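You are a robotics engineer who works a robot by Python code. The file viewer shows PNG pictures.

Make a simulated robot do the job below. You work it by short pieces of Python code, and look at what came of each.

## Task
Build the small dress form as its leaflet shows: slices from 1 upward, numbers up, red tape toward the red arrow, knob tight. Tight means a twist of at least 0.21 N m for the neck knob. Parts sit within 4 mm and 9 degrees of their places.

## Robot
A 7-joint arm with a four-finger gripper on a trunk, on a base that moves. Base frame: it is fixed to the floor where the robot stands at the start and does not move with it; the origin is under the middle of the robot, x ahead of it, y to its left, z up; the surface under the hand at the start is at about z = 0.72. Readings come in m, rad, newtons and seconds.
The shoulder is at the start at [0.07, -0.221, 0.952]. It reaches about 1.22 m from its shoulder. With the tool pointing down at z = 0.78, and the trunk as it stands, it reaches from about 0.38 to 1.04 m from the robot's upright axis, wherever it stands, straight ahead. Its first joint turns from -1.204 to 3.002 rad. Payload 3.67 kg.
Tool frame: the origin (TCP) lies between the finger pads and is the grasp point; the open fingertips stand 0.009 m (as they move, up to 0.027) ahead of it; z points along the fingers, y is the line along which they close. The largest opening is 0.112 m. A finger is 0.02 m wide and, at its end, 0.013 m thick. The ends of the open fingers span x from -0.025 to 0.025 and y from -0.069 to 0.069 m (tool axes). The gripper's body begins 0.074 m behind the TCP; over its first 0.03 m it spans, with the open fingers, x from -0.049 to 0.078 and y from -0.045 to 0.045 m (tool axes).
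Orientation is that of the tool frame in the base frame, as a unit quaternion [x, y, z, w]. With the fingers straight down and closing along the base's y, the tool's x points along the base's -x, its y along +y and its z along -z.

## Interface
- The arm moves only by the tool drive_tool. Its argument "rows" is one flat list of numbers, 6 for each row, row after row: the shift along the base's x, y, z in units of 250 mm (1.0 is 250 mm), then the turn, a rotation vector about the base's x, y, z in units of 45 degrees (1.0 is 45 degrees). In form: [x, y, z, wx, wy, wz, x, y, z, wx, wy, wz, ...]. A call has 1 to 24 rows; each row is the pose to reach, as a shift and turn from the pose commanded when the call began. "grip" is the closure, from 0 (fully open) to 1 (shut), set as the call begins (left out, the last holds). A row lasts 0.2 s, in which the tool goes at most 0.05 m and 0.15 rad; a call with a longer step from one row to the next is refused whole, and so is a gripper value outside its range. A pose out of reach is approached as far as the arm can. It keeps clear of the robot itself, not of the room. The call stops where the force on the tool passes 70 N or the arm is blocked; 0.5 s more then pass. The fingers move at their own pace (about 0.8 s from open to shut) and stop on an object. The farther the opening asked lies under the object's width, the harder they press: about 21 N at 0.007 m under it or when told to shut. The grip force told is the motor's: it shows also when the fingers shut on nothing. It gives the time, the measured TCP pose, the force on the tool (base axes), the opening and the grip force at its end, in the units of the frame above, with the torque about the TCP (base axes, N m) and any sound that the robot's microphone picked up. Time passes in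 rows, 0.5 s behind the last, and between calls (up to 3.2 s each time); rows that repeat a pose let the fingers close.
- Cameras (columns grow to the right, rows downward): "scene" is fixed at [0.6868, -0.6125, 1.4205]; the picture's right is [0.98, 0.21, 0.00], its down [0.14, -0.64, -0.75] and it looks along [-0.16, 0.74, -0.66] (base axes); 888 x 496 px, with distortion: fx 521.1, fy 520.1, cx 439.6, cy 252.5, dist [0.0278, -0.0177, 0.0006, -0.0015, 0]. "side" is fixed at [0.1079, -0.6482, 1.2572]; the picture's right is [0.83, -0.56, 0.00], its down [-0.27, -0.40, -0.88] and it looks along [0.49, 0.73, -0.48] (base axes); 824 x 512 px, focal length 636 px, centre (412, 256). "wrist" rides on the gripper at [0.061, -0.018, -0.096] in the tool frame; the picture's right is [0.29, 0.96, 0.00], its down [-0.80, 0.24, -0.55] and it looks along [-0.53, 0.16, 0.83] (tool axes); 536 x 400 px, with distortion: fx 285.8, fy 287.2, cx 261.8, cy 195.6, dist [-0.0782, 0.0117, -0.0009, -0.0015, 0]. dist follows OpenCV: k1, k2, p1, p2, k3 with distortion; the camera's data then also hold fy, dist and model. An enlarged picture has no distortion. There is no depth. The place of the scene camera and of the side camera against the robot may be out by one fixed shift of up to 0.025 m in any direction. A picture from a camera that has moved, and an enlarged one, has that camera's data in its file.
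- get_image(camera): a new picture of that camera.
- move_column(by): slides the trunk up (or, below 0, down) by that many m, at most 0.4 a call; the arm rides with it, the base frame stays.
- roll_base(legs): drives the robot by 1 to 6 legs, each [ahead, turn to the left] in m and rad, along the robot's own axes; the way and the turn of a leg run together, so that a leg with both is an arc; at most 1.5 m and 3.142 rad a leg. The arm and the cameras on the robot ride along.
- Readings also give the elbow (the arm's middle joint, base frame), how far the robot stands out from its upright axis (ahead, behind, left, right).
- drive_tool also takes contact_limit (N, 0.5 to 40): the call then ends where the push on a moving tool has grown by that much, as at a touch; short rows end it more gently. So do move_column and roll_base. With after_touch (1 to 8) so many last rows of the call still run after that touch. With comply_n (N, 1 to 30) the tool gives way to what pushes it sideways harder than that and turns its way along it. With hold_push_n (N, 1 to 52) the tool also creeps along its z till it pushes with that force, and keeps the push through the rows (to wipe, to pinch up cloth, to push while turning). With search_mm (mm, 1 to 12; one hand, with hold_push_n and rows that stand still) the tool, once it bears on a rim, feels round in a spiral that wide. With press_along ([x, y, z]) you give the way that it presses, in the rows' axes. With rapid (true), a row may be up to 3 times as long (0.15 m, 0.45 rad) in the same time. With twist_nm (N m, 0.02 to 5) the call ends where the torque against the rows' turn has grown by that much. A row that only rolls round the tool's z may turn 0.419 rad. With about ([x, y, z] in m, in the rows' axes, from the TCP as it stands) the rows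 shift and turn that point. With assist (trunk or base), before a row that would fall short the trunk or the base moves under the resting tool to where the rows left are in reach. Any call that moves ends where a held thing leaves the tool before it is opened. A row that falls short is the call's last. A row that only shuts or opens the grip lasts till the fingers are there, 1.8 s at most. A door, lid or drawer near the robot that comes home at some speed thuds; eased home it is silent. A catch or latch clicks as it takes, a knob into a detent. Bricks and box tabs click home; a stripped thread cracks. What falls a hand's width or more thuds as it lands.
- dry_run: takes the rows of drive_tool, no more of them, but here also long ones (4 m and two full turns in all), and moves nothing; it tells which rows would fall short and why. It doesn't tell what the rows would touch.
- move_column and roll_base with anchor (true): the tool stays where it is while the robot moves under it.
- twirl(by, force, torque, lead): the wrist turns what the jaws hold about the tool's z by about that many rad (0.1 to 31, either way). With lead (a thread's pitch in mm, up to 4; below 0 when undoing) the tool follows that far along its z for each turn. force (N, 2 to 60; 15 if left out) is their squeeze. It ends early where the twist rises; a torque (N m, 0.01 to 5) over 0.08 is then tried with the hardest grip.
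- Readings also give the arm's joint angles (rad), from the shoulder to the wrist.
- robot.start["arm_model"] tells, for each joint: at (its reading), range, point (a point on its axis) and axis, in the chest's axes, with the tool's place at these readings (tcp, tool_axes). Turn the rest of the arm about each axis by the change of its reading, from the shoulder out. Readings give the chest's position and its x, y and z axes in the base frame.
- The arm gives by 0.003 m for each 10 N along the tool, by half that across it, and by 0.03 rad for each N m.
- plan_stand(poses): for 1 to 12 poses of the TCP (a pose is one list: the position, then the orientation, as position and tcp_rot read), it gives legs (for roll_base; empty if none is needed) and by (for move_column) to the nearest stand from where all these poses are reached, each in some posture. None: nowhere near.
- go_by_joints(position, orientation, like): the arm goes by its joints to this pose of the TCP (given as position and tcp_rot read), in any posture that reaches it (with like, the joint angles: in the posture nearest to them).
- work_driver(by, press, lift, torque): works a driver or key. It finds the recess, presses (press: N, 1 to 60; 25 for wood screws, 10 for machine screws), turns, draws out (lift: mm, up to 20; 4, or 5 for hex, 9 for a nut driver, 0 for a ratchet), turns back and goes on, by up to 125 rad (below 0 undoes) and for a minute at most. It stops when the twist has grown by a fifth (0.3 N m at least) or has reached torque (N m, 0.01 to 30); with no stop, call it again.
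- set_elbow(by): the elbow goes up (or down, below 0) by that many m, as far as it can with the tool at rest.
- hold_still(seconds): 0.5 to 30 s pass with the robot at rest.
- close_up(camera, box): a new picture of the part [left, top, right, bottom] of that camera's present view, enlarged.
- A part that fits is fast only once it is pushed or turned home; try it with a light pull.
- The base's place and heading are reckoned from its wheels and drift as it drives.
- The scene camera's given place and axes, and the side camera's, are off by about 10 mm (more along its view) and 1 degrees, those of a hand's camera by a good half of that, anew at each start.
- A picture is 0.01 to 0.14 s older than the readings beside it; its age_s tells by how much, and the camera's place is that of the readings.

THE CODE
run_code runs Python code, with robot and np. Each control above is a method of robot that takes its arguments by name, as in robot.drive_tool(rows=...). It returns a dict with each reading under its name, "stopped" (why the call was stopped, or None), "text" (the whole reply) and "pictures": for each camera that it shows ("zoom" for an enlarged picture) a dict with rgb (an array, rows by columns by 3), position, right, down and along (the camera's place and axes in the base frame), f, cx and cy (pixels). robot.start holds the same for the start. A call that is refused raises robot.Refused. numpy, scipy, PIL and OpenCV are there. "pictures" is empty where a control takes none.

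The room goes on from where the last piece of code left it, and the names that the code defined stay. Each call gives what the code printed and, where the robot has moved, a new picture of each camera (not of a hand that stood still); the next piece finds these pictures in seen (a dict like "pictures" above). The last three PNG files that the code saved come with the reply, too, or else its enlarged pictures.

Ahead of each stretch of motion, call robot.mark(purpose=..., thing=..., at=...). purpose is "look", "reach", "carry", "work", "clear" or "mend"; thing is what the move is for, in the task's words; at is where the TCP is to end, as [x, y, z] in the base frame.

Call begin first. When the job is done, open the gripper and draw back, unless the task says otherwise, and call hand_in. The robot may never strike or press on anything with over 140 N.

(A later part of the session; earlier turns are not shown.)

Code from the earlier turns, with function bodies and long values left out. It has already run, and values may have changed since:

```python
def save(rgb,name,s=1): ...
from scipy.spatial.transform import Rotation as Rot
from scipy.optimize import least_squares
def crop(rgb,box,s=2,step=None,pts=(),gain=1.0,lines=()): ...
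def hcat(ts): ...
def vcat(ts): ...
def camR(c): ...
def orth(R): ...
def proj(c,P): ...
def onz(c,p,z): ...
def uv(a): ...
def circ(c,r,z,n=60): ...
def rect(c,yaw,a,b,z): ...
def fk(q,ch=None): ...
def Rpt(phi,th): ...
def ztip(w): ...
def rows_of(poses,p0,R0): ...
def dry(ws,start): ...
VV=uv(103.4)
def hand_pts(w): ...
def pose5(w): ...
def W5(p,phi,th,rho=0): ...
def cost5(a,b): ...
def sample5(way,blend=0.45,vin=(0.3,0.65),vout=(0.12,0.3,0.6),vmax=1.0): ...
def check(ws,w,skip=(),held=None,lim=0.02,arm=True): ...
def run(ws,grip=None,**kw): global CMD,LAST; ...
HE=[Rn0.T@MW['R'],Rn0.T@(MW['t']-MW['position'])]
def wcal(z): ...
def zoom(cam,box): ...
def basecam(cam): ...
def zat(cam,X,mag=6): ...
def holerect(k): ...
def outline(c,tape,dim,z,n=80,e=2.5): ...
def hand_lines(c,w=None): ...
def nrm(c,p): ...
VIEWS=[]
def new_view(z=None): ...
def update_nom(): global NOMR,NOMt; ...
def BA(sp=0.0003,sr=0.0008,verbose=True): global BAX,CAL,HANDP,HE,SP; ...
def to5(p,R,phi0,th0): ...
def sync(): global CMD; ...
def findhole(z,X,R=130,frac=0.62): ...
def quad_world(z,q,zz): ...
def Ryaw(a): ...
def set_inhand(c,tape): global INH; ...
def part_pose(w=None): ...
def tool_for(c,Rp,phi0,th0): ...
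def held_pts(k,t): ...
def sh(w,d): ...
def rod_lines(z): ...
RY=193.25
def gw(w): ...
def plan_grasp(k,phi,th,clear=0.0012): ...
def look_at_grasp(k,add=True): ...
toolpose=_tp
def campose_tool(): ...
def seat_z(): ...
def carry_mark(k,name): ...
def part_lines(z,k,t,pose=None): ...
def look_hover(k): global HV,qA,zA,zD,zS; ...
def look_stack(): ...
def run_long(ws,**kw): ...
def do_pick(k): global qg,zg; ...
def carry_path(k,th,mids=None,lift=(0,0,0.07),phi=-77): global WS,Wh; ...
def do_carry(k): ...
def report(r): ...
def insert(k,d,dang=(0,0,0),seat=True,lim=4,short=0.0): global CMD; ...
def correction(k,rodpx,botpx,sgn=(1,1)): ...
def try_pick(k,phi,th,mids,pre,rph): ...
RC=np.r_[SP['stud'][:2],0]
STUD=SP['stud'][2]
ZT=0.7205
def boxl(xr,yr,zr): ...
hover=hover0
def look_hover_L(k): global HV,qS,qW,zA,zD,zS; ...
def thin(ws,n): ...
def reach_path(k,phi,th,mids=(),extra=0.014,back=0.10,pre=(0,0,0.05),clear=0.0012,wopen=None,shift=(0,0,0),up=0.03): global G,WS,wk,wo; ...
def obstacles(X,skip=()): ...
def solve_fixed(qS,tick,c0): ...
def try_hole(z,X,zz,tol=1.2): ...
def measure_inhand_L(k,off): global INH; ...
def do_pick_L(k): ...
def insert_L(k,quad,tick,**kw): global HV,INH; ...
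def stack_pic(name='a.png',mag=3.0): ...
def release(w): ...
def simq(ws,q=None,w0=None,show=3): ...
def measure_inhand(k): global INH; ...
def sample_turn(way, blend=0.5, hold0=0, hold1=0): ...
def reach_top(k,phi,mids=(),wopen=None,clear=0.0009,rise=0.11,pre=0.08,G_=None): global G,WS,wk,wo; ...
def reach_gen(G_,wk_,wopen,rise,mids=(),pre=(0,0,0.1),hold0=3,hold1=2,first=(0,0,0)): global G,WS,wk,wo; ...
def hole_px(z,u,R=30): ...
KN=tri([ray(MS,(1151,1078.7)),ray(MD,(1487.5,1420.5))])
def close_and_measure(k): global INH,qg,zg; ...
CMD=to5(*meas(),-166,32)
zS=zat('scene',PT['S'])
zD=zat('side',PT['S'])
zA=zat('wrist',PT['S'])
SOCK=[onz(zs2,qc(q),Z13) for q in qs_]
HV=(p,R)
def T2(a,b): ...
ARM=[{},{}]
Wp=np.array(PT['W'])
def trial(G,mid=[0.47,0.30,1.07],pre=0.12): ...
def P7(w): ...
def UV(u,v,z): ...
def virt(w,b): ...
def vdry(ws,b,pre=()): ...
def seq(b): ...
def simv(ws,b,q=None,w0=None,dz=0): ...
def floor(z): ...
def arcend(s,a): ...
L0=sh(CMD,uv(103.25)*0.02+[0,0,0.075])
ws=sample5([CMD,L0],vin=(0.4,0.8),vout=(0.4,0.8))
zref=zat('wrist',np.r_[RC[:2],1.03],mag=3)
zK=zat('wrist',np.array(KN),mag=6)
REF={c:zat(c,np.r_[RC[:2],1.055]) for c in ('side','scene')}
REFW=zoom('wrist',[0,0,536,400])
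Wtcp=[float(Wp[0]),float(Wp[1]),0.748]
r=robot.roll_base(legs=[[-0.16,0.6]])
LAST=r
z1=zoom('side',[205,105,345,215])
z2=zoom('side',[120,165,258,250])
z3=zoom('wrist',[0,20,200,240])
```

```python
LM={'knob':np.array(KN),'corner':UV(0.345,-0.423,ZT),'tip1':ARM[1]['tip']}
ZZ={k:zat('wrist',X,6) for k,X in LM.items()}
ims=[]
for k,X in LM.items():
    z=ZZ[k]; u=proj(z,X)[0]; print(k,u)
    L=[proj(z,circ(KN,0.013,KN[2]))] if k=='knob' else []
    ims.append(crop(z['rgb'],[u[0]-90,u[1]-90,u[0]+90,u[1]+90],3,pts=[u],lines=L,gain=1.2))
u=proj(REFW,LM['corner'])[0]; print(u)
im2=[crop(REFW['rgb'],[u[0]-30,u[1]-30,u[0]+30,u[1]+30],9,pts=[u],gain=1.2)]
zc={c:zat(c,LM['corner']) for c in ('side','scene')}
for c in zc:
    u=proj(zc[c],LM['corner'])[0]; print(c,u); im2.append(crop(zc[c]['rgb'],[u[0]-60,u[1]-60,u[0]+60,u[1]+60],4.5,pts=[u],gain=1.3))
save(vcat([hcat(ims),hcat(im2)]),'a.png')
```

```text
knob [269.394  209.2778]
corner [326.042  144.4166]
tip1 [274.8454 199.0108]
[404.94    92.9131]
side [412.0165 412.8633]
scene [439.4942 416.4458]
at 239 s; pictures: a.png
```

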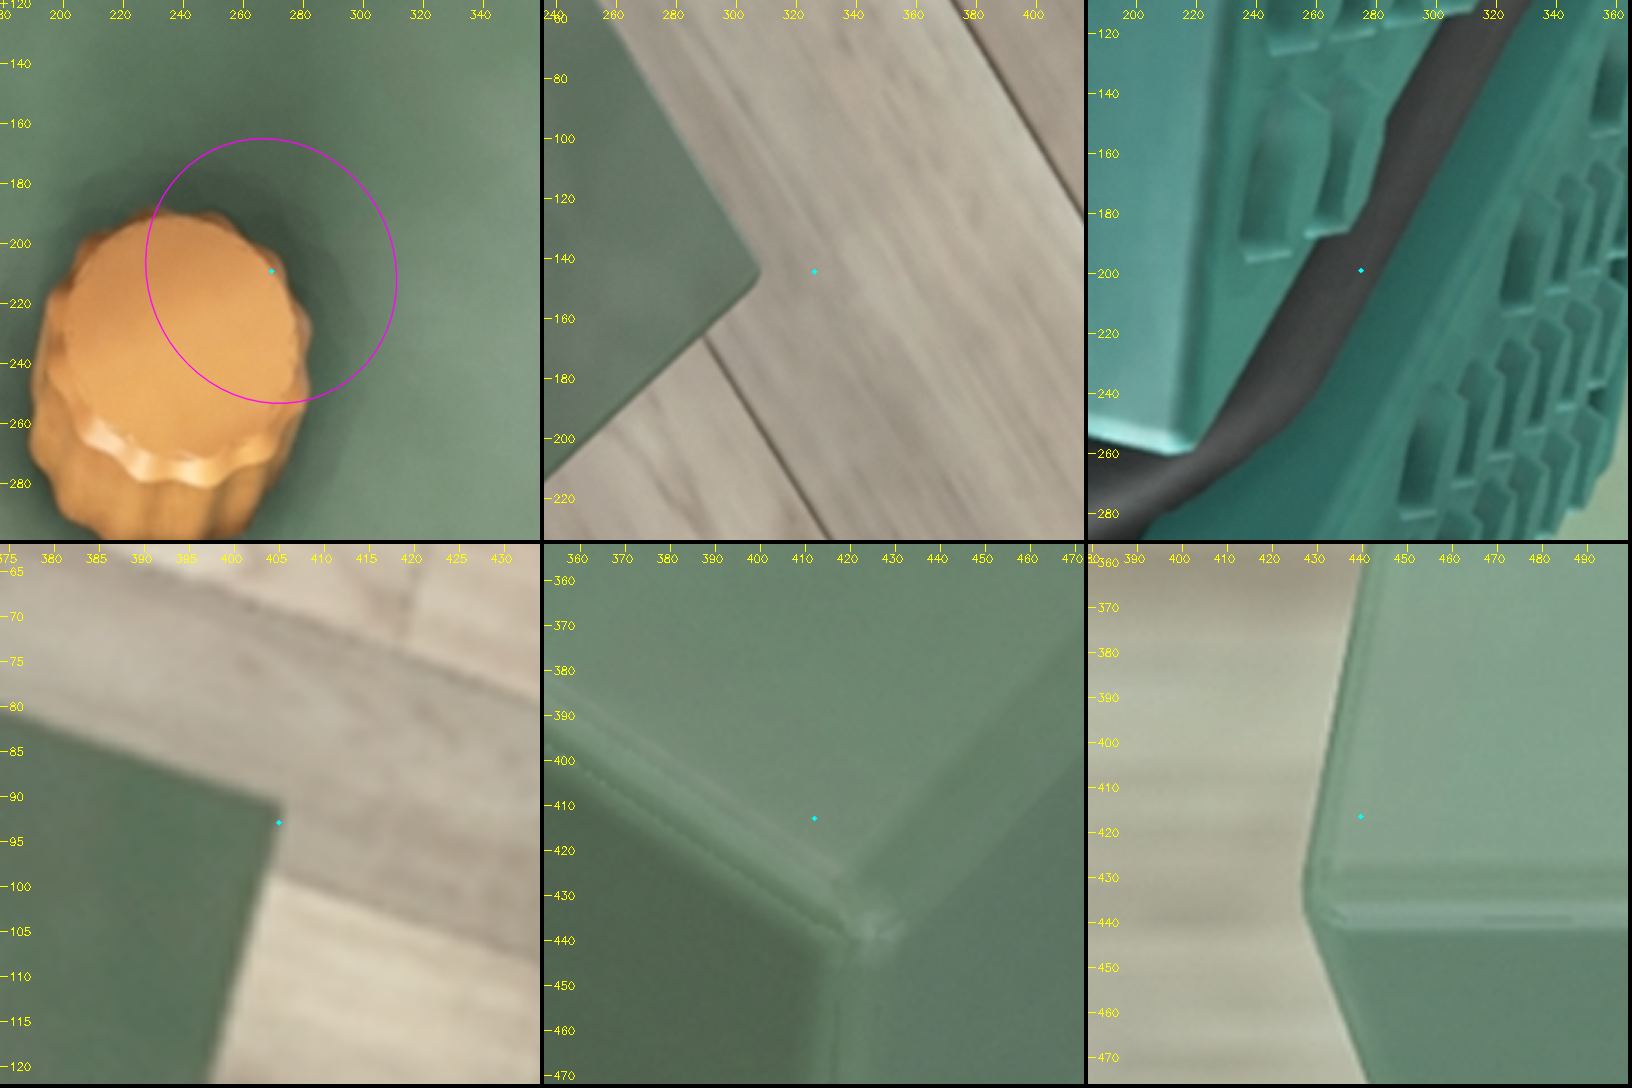

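```python
A_=[onz(zK,(272,191.5),KN[2]),onz(REFW,(406.0,91.0),ZT-0.002)]
B_=[onz(ZZ['knob'],(239,231),KN[2]),onz(ZZ['corner'],(309,146),ZT-0.002)]
print(np.array(A_),np.array(B_))
def fitT(A,B,w=None):
    A=np.array(A)[:,:2];B=np.array(B)[:,:2]; w=np.ones(len(A)) if w is None else np.array(w)
    f=lambda x:((B@Ryaw(x[2])[:2,:2].T+x[:2]-A)*w[:,None]).ravel()
    s=least_squares(f,[0,0,0]); print('T',s.x,'res mm',np.round(s.fun*1000,1)); return s.x
x=fitT(A_,B_,[1,0.6])
TR=Ryaw(x[2]); Tt=np.r_[x[:2],0]
print('base shift',TR@[-0.15,-0.047,0]+Tt-[-0.15,-0.047,0])
_rows_of=rows_of; _fk=fk
def meas(r=None):
    r=r or LAST; return TR@np.array(r['position'])+Tt,TR@Rot.from_quat(r['tcp_rot']).as_matrix()
def wcal(z):
    Rn=TR@orth(camR(z)); z['Rn']=Rn; z['tn']=TR@np.array(z['position'])+Tt; z['R']=Rn@HE[0]; z['t']=z['tn']+Rn@HE[1]; return z
def rows_of(poses,p0,R0): return _rows_of([(TR.T@p,TR.T@R) for p,R in poses],TR.T@p0,TR.T@R0)
def odo(p): return [float(v) for v in TR.T@(np.array(p[:3])-Tt)]
def fk(q,ch=None):
    C=TR@np.array(LAST['chest axes']).T; c=TR@np.array(LAST['chest position'])+Tt
    p,R,pts,axs=_fk(q,np.zeros(3)); return C@p+c,C@R,pts@C.T+c,axs@C.T
print(fk(np.array(LAST['joint angles']))[0],meas()[0])
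CMD[3]+=34.5; sync()
```

```text
[[ 0.5983  0.1994  0.7423]
 [ 0.4324 -0.3377  0.7185]] [[ 0.5966  0.2109  0.7423]
 [ 0.4364 -0.3263  0.7185]]
T [-0.0005 -0.006  -0.5634] res mm [-0.1 -0.4  0.2  0.7]
base shift [-0.0009 -0.0046  0.    ]
[0.4225 0.3518 1.1369] [0.4222 0.3503 1.1361]
sync v57 [   0.4227    0.3498    1.1368 -222.7791   29.91      0.2548] d [-275.86  340.93   -0.15   -0.53   -0.09    0.25]
at 239 s; pictures: none, as the robot has not moved
```

```python
wk=0.036; wo=0.056
G=W5([Wp[0],Wp[1],ZT+0.0012+ztip(wk)],-100,0); Pre=sh(G,[0,0,0.04])
WS=sample_turn([CMD,W5([0.32,0.60,0.98],0,0),Pre],blend=[(0.8,0.8)],hold0=0,hold1=0)
check(WS,wo,lim=0.12); simq(WS); print(dry(list(WS)+[G],pose5(CMD))[:400])
# blinds clearance
print(max((np.vstack([H[:,:3] for H in hand_pts(wo).values()])@pose5(w)[1].T+w[:3]).dot(VV).max() for w in WS))
```

```text
rows 17 | table 43mm(finger@17.0), leaflet 109mm(finger@17.0) | q [ 1.82 -0.17  1.3   1.08  1.94  1.42  0.39]
3 [2.5 0.1 1.1 1.5 2.1 1.6 2.1] 0.000 [ 0.33 -0.03  1.35]
6 [2.3 0.1 1.2 1.5 2.  1.5 1.8] 0.000 [0.35 0.01 1.31]
9 [2.2 0.  1.2 1.4 2.  1.4 1.4] 0.000 [0.38 0.07 1.24]
12 [ 2.  -0.1  1.3  1.3  2.   1.4  1. ] 0.000 [0.39 0.13 1.17]
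15 [ 1.9 -0.1  1.3  1.1  1.9  1.4  0.6] 0.000 [0.38 0.17 1.09]
every row is in reach
0.6636373169212999
at 239 s; pictures: scene, wrist, side
```

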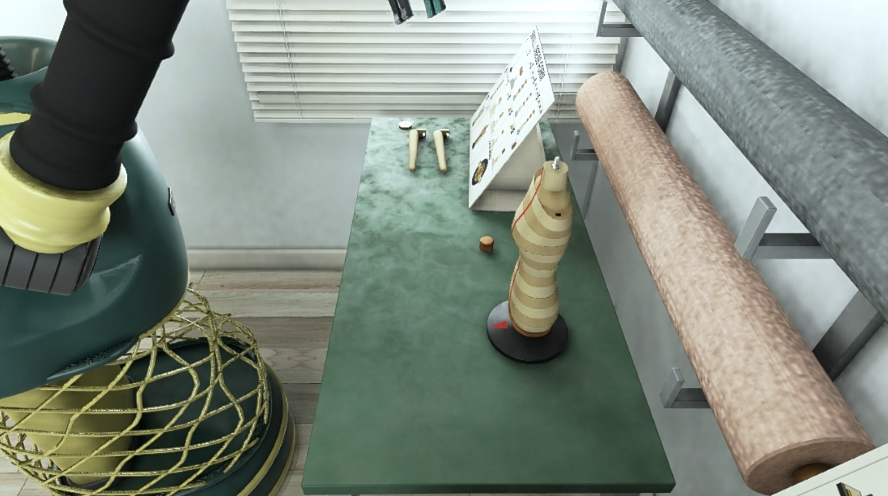

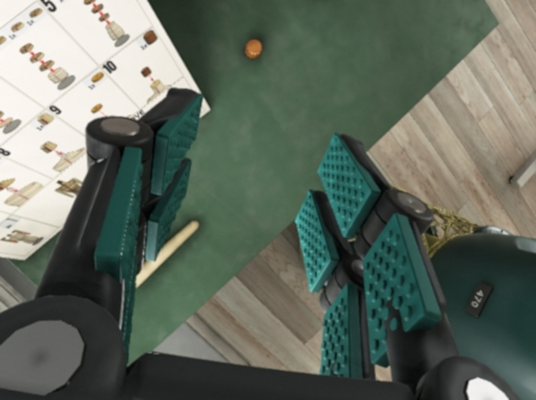

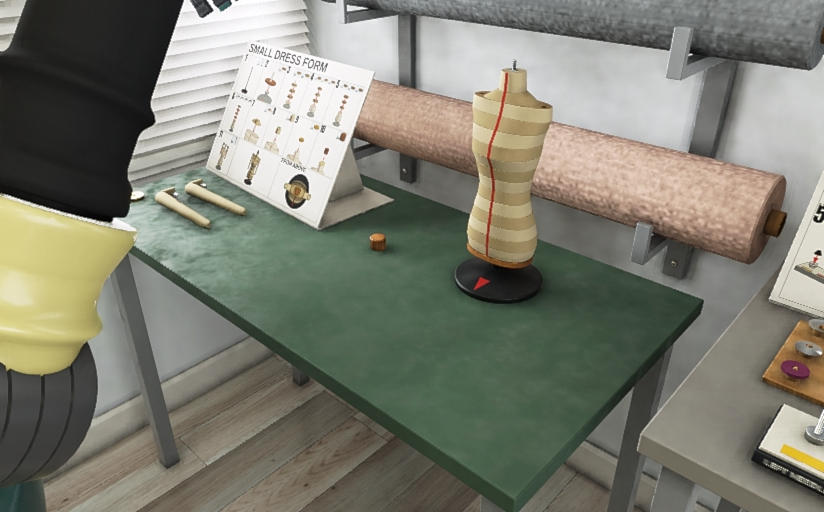

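```python
AZ={c:zat(c,np.array([0.39,0.56,0.733])) for c in ('side','scene')}
robot.mark(purpose='reach',thing='washer',at=odo(G))
r=run_long(WS)
vW=new_view(); zW=zat('wrist',Wp,4); zW0=zoom('wrist',[0,0,536,400])
save(crop(zW['rgb'],[0,0,536,400],2,lines=[proj(zW,circ(Wp,0.018,0.728)),proj(zW,circ(Wp,0.0033,0.728))]),'a.png')
```

```text
t 242.9 stop None dpos [-0.8  0.1 -0.5] drot 0.1 F [-0.3, 0.8, -0.2] w 0.0564 gf 0.1 q [ 1.8 -0.2  1.3  1.1  2.   1.4  0.4] ch 0.953
at 243 s; pictures: scene, wrist, side, a.png
```

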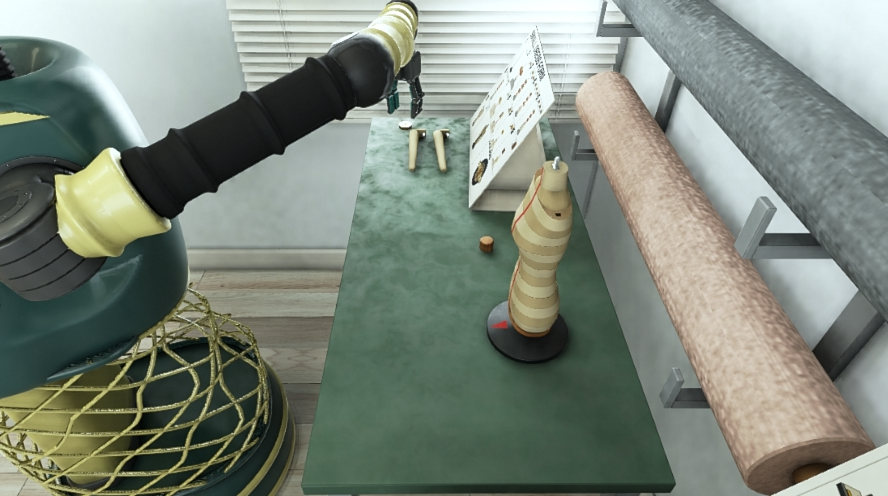

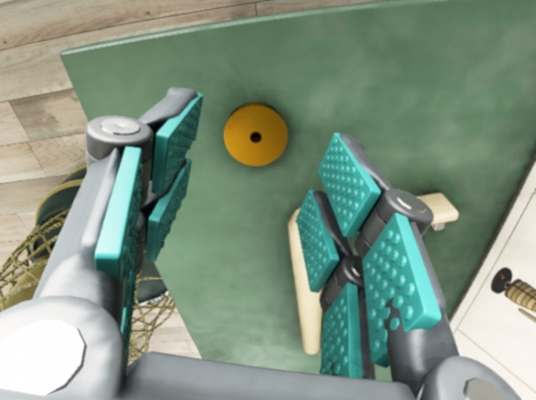

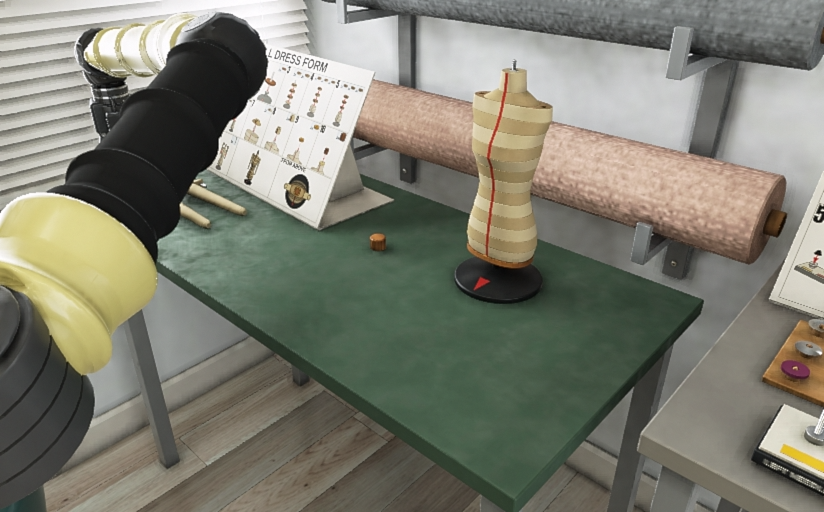

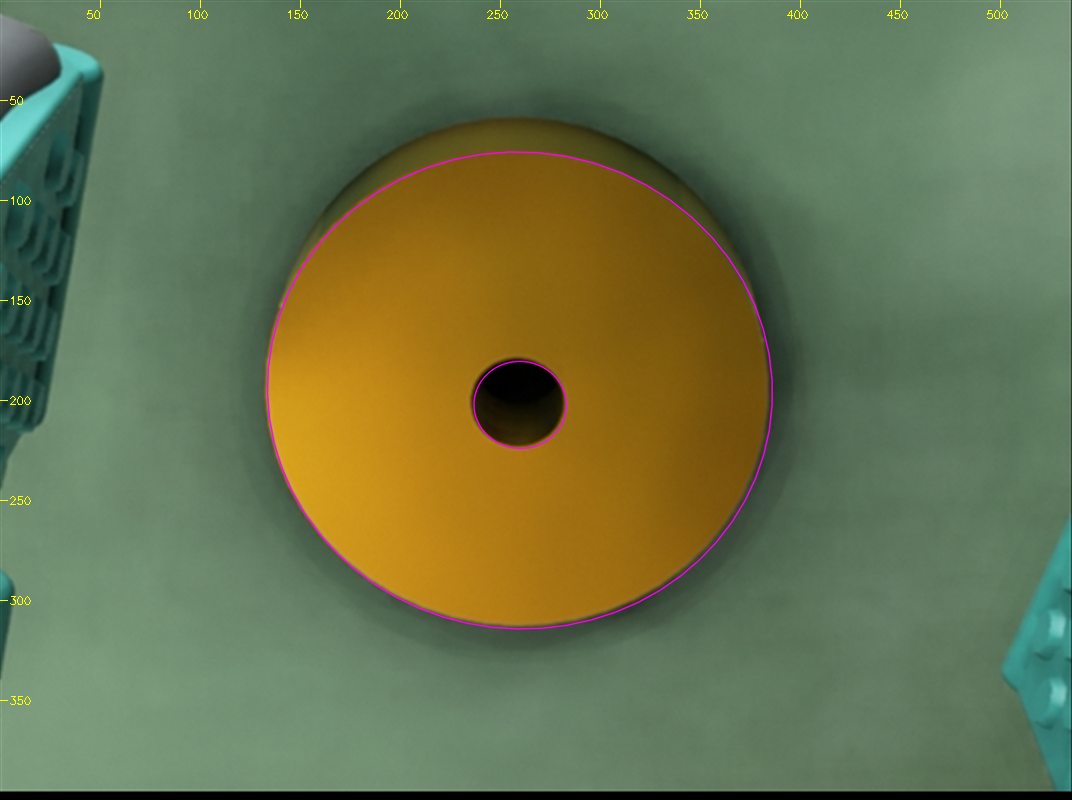

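```python
zA1=zoom('wrist',[395,170,485,245]); zA0=zoom('wrist',[260,190,360,370])
p,R=toolpose(VIEWS[vW]); print(np.round((p-CMD[:3])*1000,1))
c=onz(zW,(258.5,201),0.728); print(c)
G[:2]=c[:2]-0.5*(p-CMD[:3])[:2]
ws=sample5([CMD,G],vin=(0.3,0.6),vout=(0.1,0.3))
r=run(ws); print(r['force'])
r=run([G],grip=gw(0.036-0.012))
vG=new_view(); zG=zat('wrist',Wp,3)
p,R=toolpose(VIEWS[vG]); print(np.round((p-CMD[:3])*1000,1))
save(crop(zG['rgb'],[0,0,536,400],2,lines=[proj(zG,circ(c,0.018,0.728)),proj(zG,circ(c,0.0033,0.728))]),'a.png')
save(hcat([zA1['rgb'],zA0['rgb']]),'b.png',1.4)
```

```text
[ 0.2  0.7 -0.9]
[0.2993 0.6597 0.728 ]
t 244.1 stop None dpos [-0.4  0.4  1.3] drot 0.4 F [-0.4, 0.8, -0.2] w 0.0564 gf 0.0 q [ 1.8 -0.2  1.3  1.1  1.9  1.4  0.4] ch 0.953
[-0.4, 0.8, -0.2]
t 244.6 stop None dpos [-0.2  0.5  1.1] drot 0.3 F [-0.3, -0.1, -0.1] w 0.0349 gf 20.8 q [ 1.8 -0.2  1.3  1.1  1.9  1.4  0.4] ch 0.953
[ 0.4 -0.1  0.7]
at 245 s; pictures: scene, wrist, side, a.png, b.png
```

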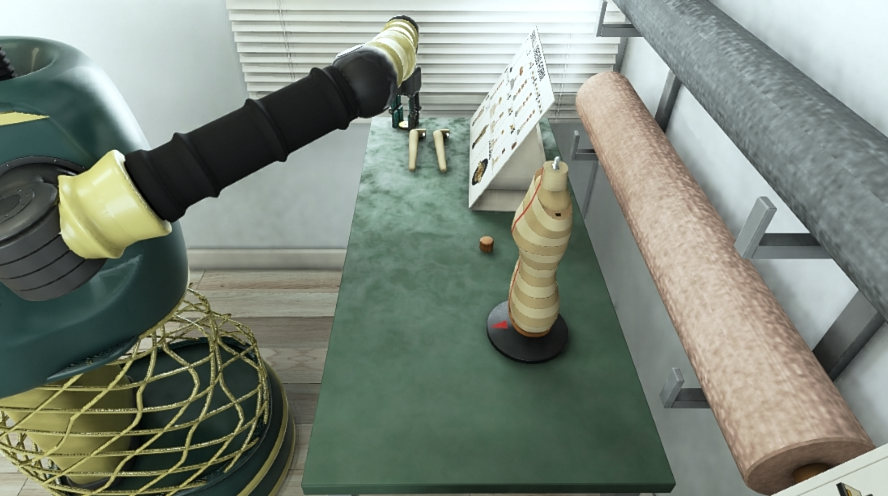

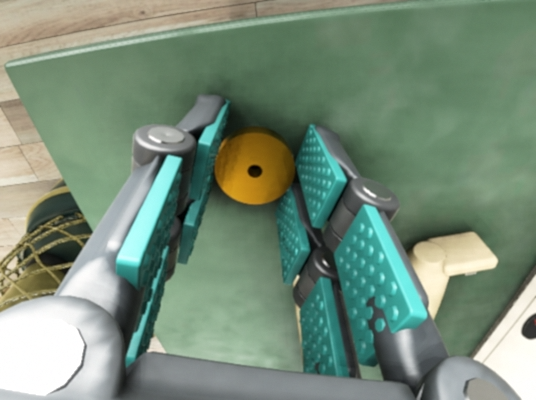

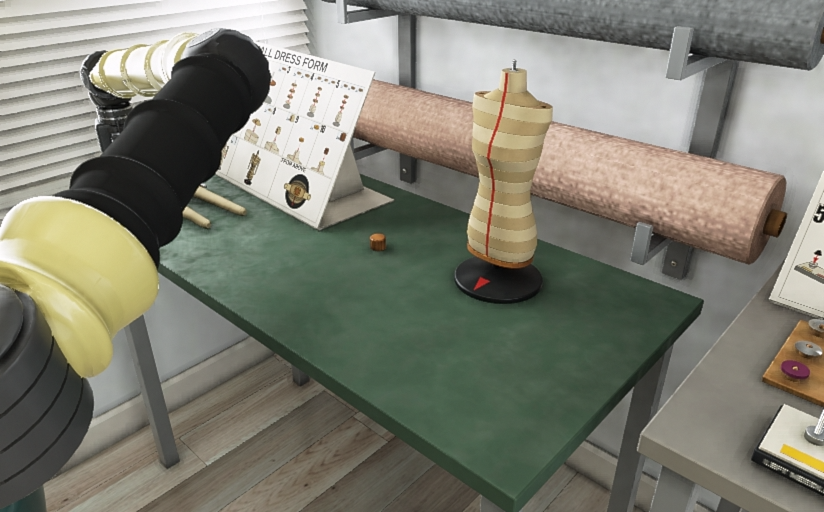

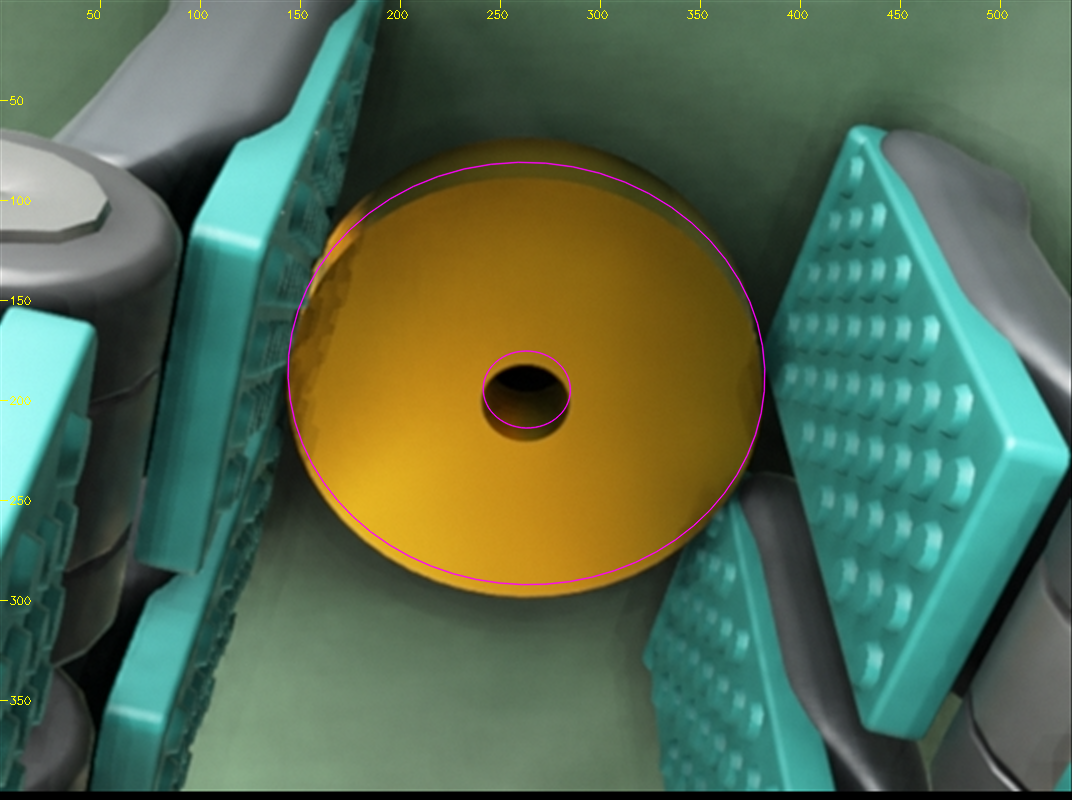

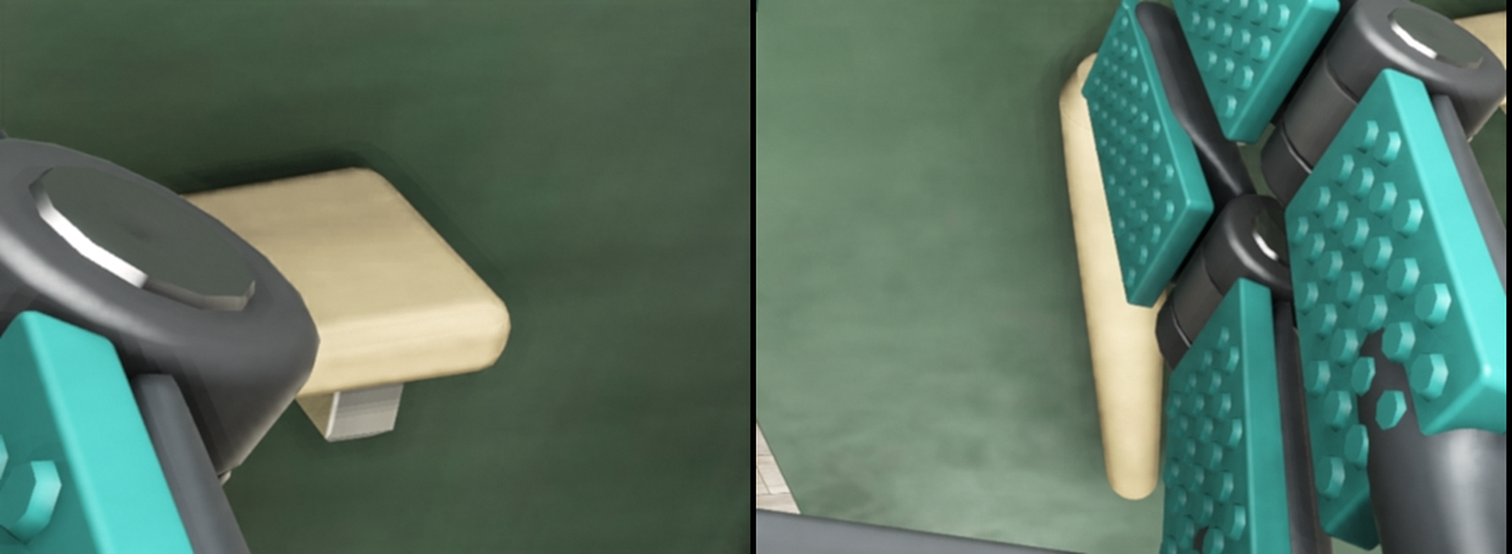

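```python
zA1b=zoom('wrist',[400,215,510,300])
c2=onz(zG,(263,201.5),0.728); INH=[R.T@(c2-p),np.eye(3)]; print(np.round(INH[0]*1000,2))
ctool=np.array([0.0,0.0,INH[0][2]]) if np.linalg.norm(INH[0][:2])<0.0003 else INH[0].copy()
INH=[ctool,Rpt(-76.6,0).T@Ryaw(RY)]
Wh=hover('W',-76.6,0); print(Wh)
way=[CMD,sh(CMD,[0,0,0.09]),W5([0.50,0.30,1.06],0,0),sh(Wh,[-0.02,0.035,0.05]),Wh]
WS=sample_turn(way,blend=[(0.6,0.25),0.5,(0.4,0.8)],hold0=1,hold1=1)
check(WS,0.035,held=held_pts('W',0.0075),lim=0.1); simq(WS); print(dry(WS,pose5(CMD))[:300]); print(np.round(WS[-6:],3))
```

```text
[-0.71 -0.1  21.01]
[  0.7002   0.0001   1.0974 -76.6      0.       0.    ]
rows 23 | rod 3mm(held@23.0), table 3mm(held@0.2), stack N 19mm(held@23.0), stack S 44mm(held@23.0), stack 13 58mm(held@23.0), stack 12 76mm(held@23.0), stack 11 94mm(held@23.0) | q [ 2.36  0.95  1.15  1.49  1.99  1.84 -0.71]
3 [ 1.9 -0.1  1.3  1.1  2.   1.5  0.4] 0.000 [0.38 0.17 1.1 ]
6 [2.  0.1 1.4 1.3 2.  1.5 0.3] 0.000 [0.44 0.07 1.15]
9 [2.1 0.3 1.4 1.5 2.  1.6 0.2] 0.000 [ 0.47 -0.04  1.18]
12 [2.1 0.5 1.4 1.6 2.1 1.7 0. ] 0.000 [ 0.49 -0.14  1.2 ]
15 [ 2.2  0.7  1.4  1.6  2.1  1.7 -0.2] 0.000 [ 0.49 -0.24  1.2 ]
18 [ 2.3  0.8  1.3  1.5  2.   1.8 -0.4] 0.000 [ 0.48 -0.32  1.2 ]
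21 [ 2.3  0.9  1.2  1.5  2.   1.9 -0.7] 0.000 [ 0.46 -0.38  1.18]
every row is in reach
[[  0.623   0.119   1.119 -80.351   0.      0.   ]
 [  0.648   0.082   1.127 -79.16    0.      0.   ]
 [  0.673   0.045   1.128 -77.969   0.      0.   ]
 [  0.691   0.016   1.117 -77.017   0.      0.   ]
 [  0.698   0.004   1.103 -76.6     0.      0.   ]
 [  0.7     0.      1.097 -76.6     0.      0.   ]]
at 245 s; pictures: scene, wrist, side, 623_zoom.png
```

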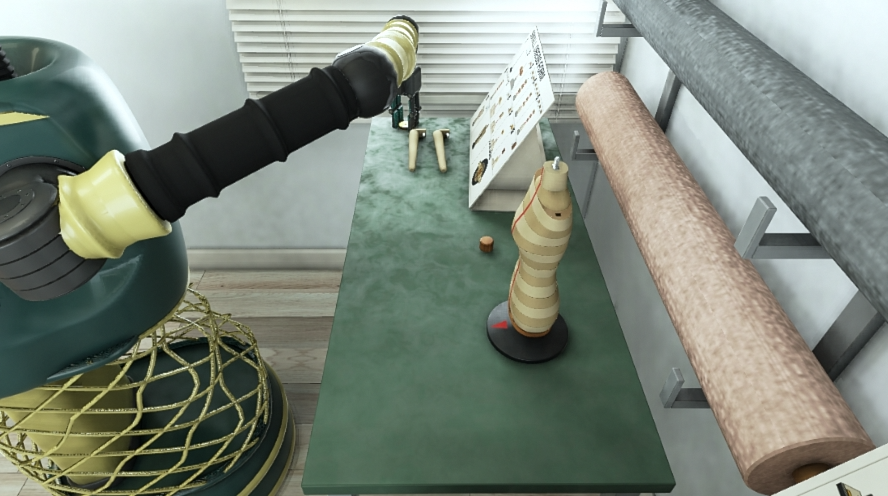

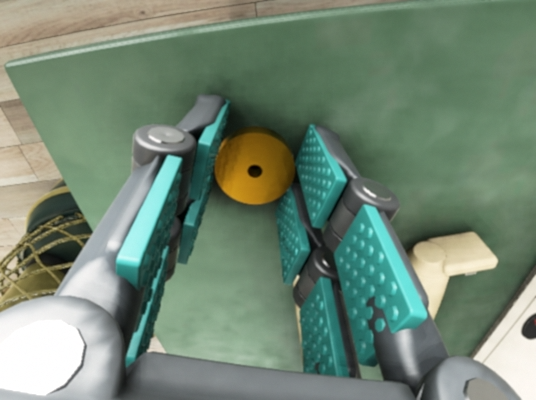

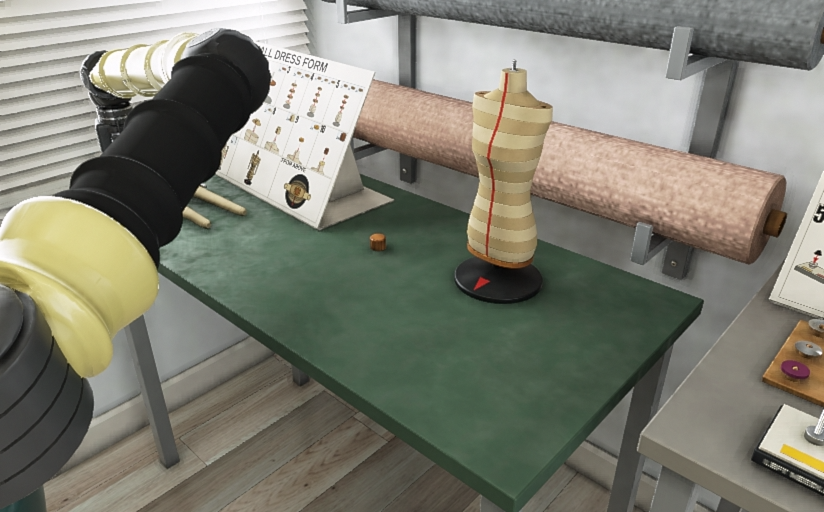

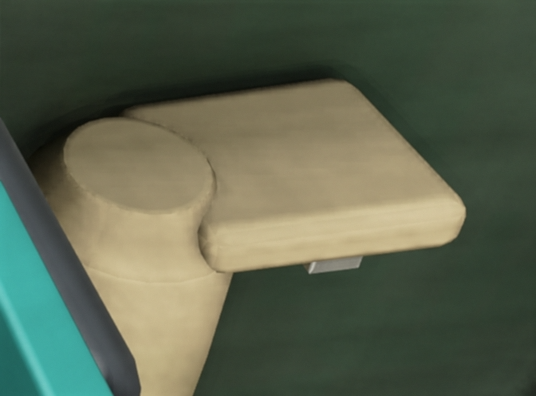

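```python
WS[-1][2]+=0.001; Wh=WS[-1].copy()
robot.mark(purpose='carry',thing='washer',at=odo(sh(Wh,[0,0,-0.019])))
r=run_long(WS)
def look_round(rad,th,name='a.png'):
    global zA,zD,zS,HV
    p,R=campose_tool(); HV=(p,R); c=p+R@INH[0]; print('cam-cmd',np.round((p-CMD[:3])*1000,1),'part-rod',np.round((c-np.r_[RC[:2],STUD])*1000,1))
    zA=zat('wrist',np.r_[RC[:2],1.04],2.5); zD=zat('side',np.r_[RC[:2],1.065]); zS=zat('scene',np.r_[RC[:2],1.065])
    L=lambda z:rod_lines(z)[:1]+[(proj(z,circ(RC,0.016,1.0502)),(0,255,0)),proj(z,circ(c,rad,c[2])),proj(z,circ(c,rad,c[2]-th))]
    save(hcat([crop(z['rgb'],[270,120,590,380],2.5,gain=1.3,lines=L(z)) for z in (zD,zS)]),name)
    save(crop(zA['rgb'],[0,0,536,400],2,lines=L(zA)+[(proj(zA,rect(s,RY,0.0033,0.0033,1.0108)),(0,255,0)) for s in SOCK]),'b.png')
look_round(0.018,0.0075)
```

```text
t 250.3 stop None dpos [-3.4  1.8 -0.3] drot 0.4 F [-0.2, -0.1, -0.4] w 0.0349 gf 20.8 q [ 2.4  0.9  1.1  1.5  2.   1.8 -0.7] ch 0.951
cam-cmd [-1.8  0.2  0.2] part-rod [-1.9  0.2 12.7]
at 250 s; pictures: scene, wrist, side, a.png, b.png
```

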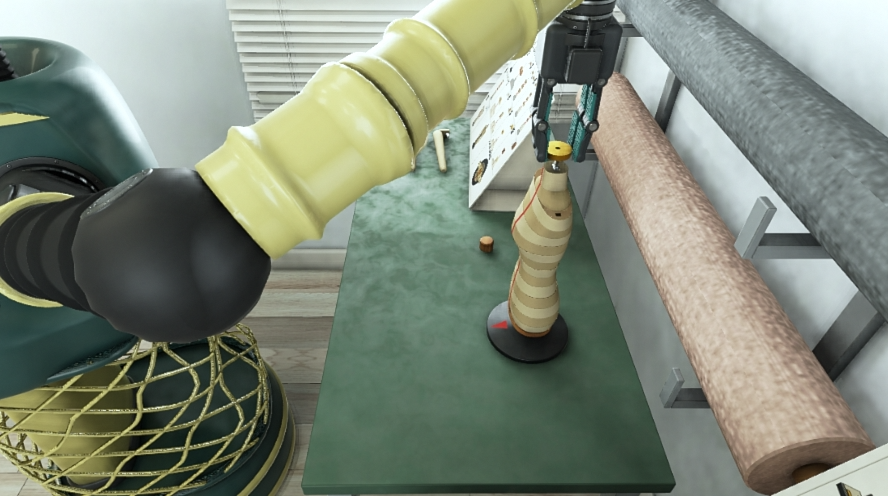

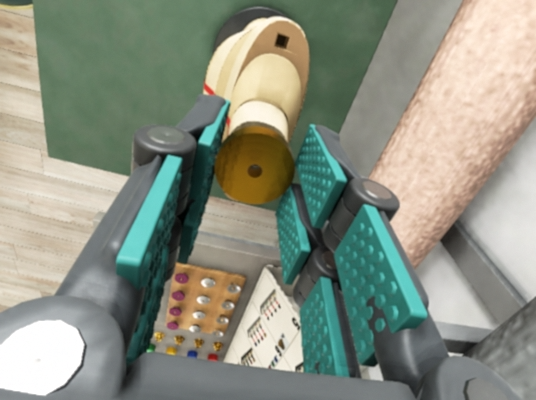

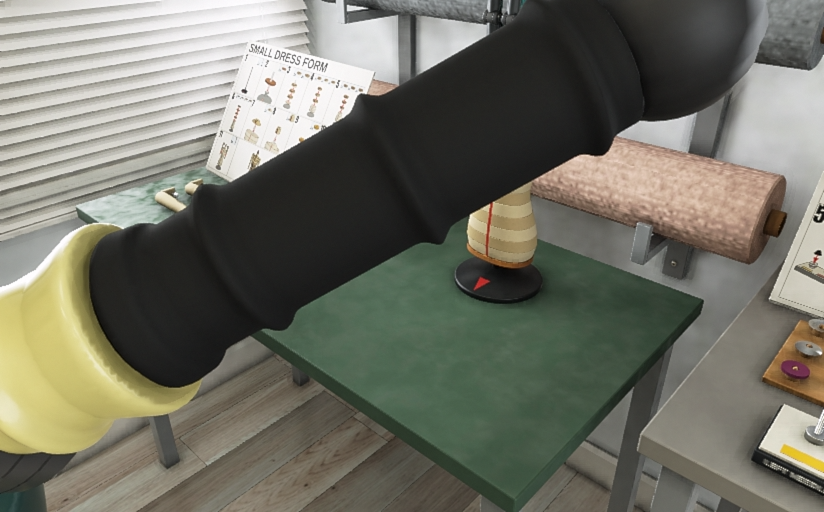

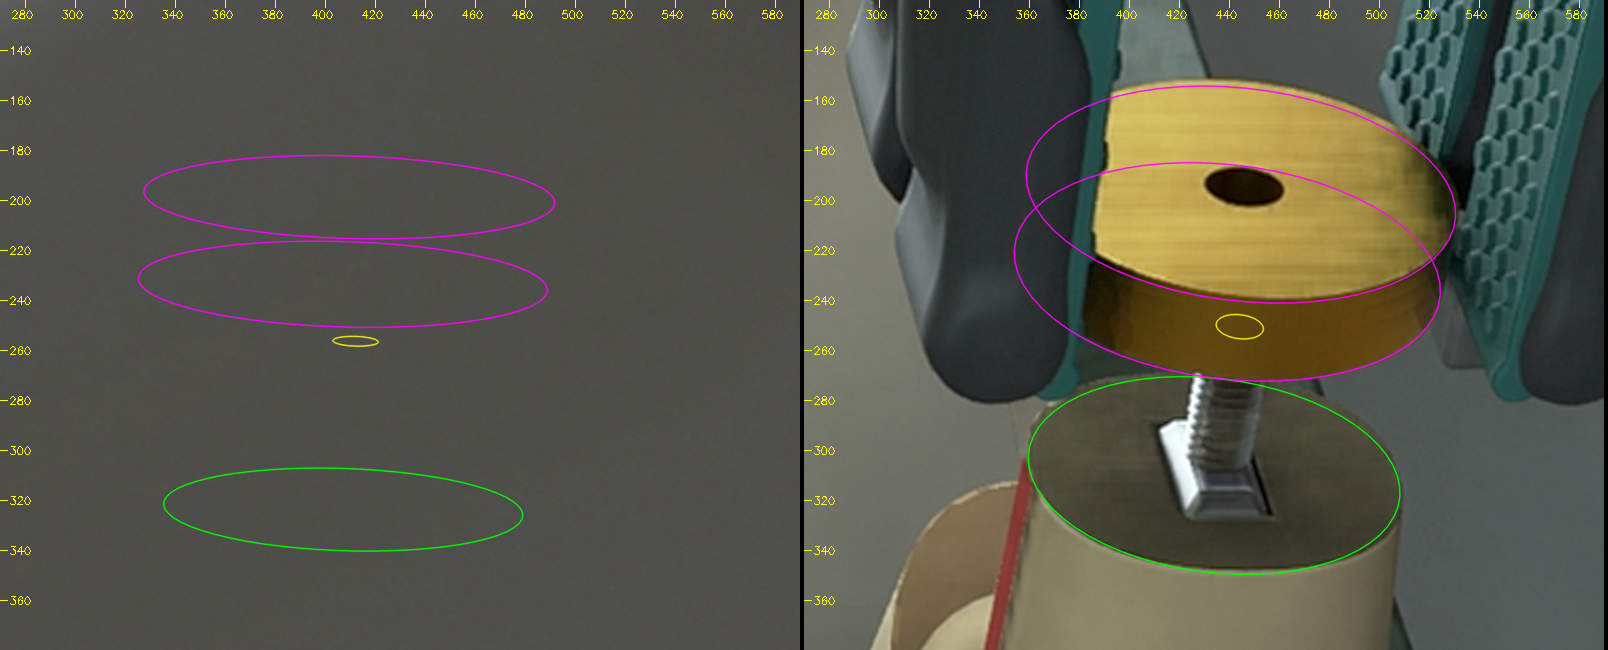

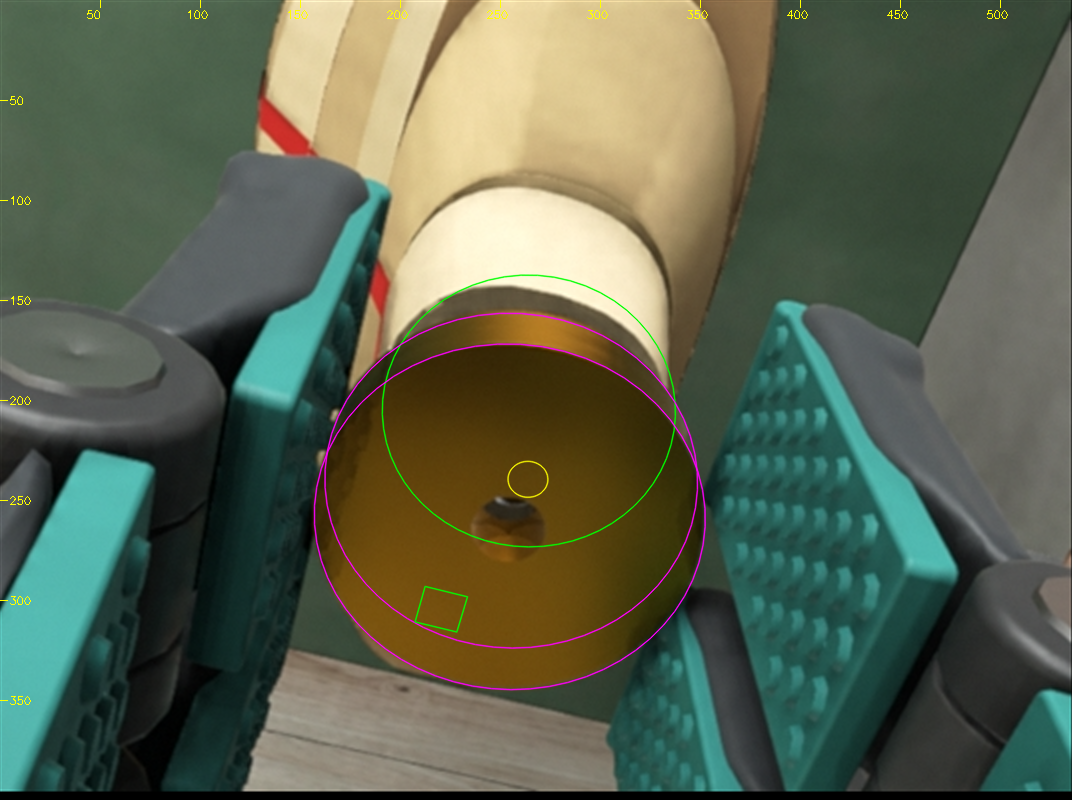

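```python
zs0=zat('wrist',SOCK[0],6); u=proj(zs0,SOCK[0])[0]
zn=zat('wrist',np.r_[RC[:2]+0.012*VV[:2],1.0502],4)
save(hcat([crop(zs0['rgb'],[u[0]-90,u[1]-90,u[0]+90,u[1]+90],4,lines=[proj(zs0,rect(SOCK[0],RY,0.0033,0.0033,1.0108))],gain=1.3),crop(zn['rgb'],[100,40,440,340],2.6,gain=1.6,lines=[(proj(zn,circ(RC,0.016,1.0502)),(0,255,0)),(proj(zn,circ(RC,0.019,1.0245)),(0,255,0))]+rod_lines(zn)[:1])]),'a.png')
p,R=HV; c=p+R@INH[0]
print('scene hole',np.round((onz(zS,(446,194.5),c[2])-np.r_[RC[:2],STUD])*1000,2))
print('wrist hole',np.round((onz(zA,(253.5,264),c[2])-c)*1000,2))
```

```text
scene hole [-1.61  1.27 12.71]
wrist hole [-0.29  0.04  0.  ]
at 250 s; pictures: a.png
```

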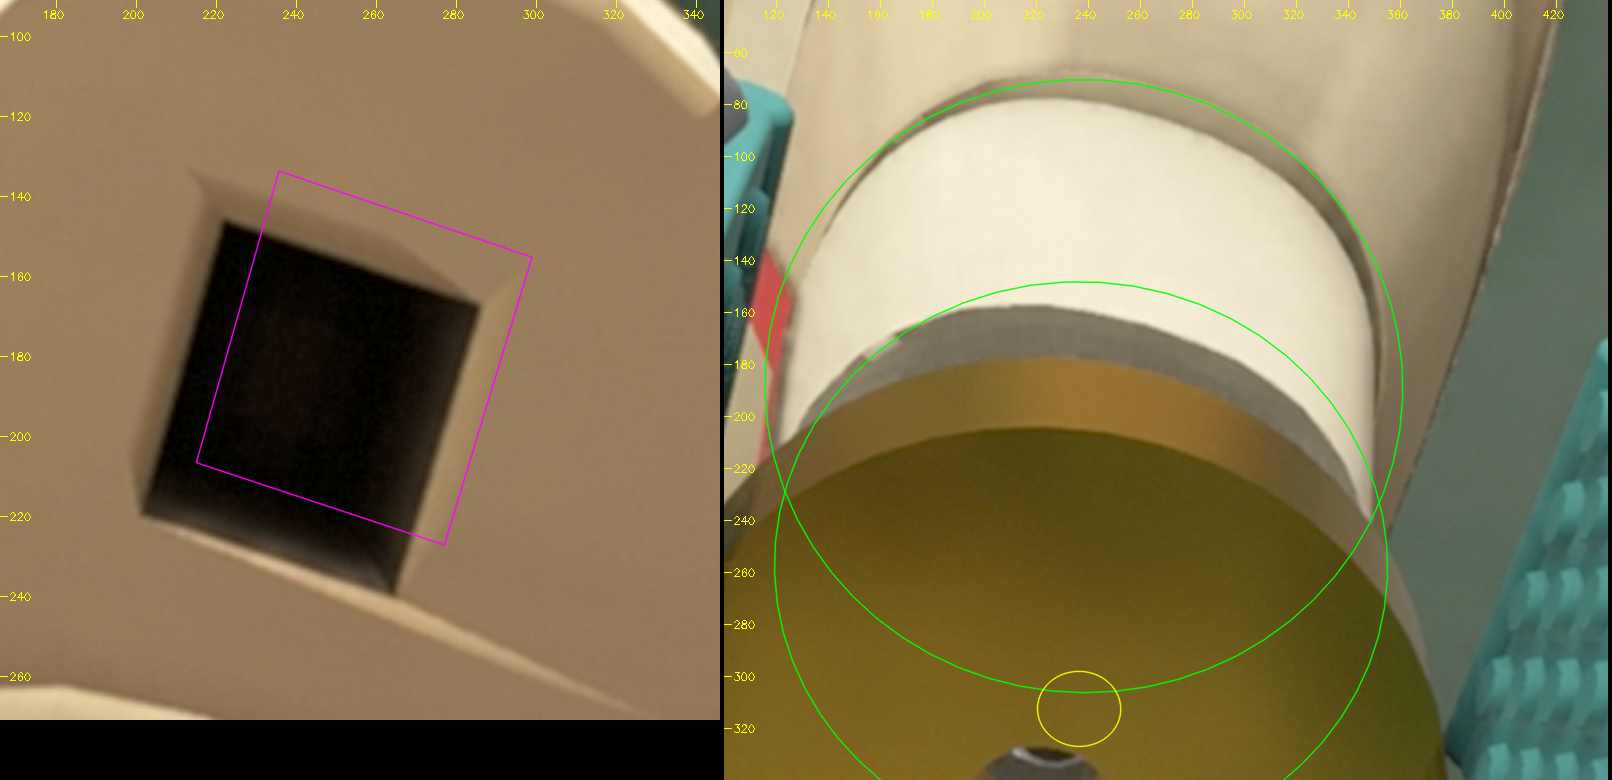

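```python
q4=np.array([(222.3,146),(286.3,167.5),(264.7,239.5),(201.5,219.3)])
Q=np.array([onz(zs0,x,1.0108) for x in q4]); corr=SOCK[0]-Q.mean(0); print('corr',np.round(corr*1000,2),np.round(np.linalg.norm(Q-np.roll(Q,1,0),axis=1)*1000,2))
cw=onz(zA,(253.5,264),c[2])+corr; print('washer-rod',np.round((cw-np.r_[RC[:2],STUD])*1000,2))
# stud tip edge seen through the hole
zh=zat('wrist',c,6)
save(crop(zh['rgb'],[180,120,360,280],5,gain=1.8,lines=[(proj(zh,circ(np.r_[RC[:2],0]-corr,0.002,STUD)),(255,255,0)),(proj(zh,circ(np.r_[RC[:2],0]-corr,0.003,STUD-0.002)),(0,255,255)),proj(zh,circ(cw-corr,0.0033,c[2])),proj(zh,circ(cw-corr,0.0033,c[2]-0.0075))]),'a.png')
```

```text
corr [ 0.54  1.57 -0.04] [6.7  6.69 6.65 6.72]
washer-rod [-1.66  1.83 12.67]
at 250 s; pictures: a.png
```

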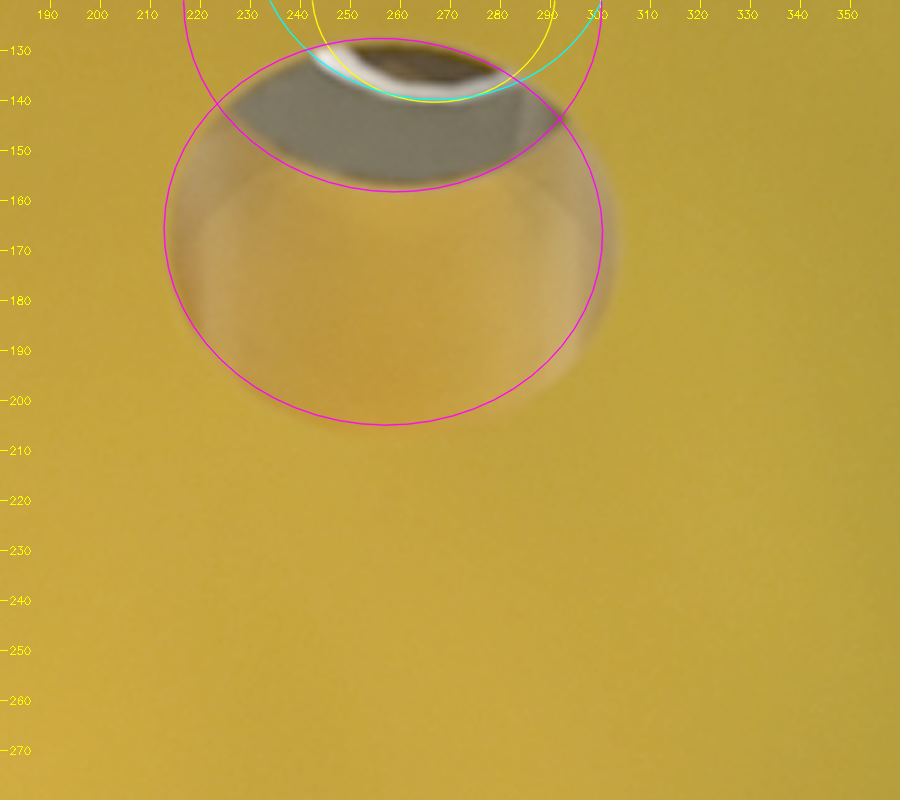

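```python
d=np.array([0.0015,-0.0016,0]); w0=CMD.copy()
steps=[0.001,0.003,0.006,0.009,0.012,0.0145,0.0162,0.0172,0.018,0.0187,0.0193]
r=run([sh(w0,d+[0,0,-s]) for s in steps],contact_limit=3); print(r['text'])
look_round(0.018,0.0075)
```

```text
t 252.6 stop None dpos [-1.9  0.5  0.8] drot 0.4 F [0.0, 0.1, 1.7] w 0.0349 gf 20.3 q [ 2.4  1.   1.1  1.5  2.   1.8 -0.7] ch 0.951
time_s: 252.6
position: [0.7001, 0.0119, 1.0799]
tcp_rot: [0.617, 0.787, 0.0, -0.003]
force: [0.0, 0.1, 1.7]
torque: [-0.02, 0.03, 0.03]
width: 0.0349
gripper_force: 20.3
joint angles: [2.386, 0.953, 1.084, 1.506, 2.007, 1.801, -0.716]
elbow: [0.457, -0.3851, 1.1754]
joints allow a turn about the tool's z of: [4.189, -2.269]
trunk travel left (down, up): [-0.4, 0.44]
robot x, y, heading: [-0.1511, -0.049, 0.604]
stands out: [0.791, 0.28, 0.3, 0.719]
chest position: [-0.1491, -0.0451, 0.951]
chest axes: [[0.822, 0.5695, -0.0002], [-0.5695, 0.822, 0.0007], [0.0005, -0.0005, 1.0]]
cam-cmd [-1.5  0.8  2.1] part-rod [-0.1 -0.7 -4.7]
at 253 s; pictures: scene, wrist, side, a.png, b.png
```

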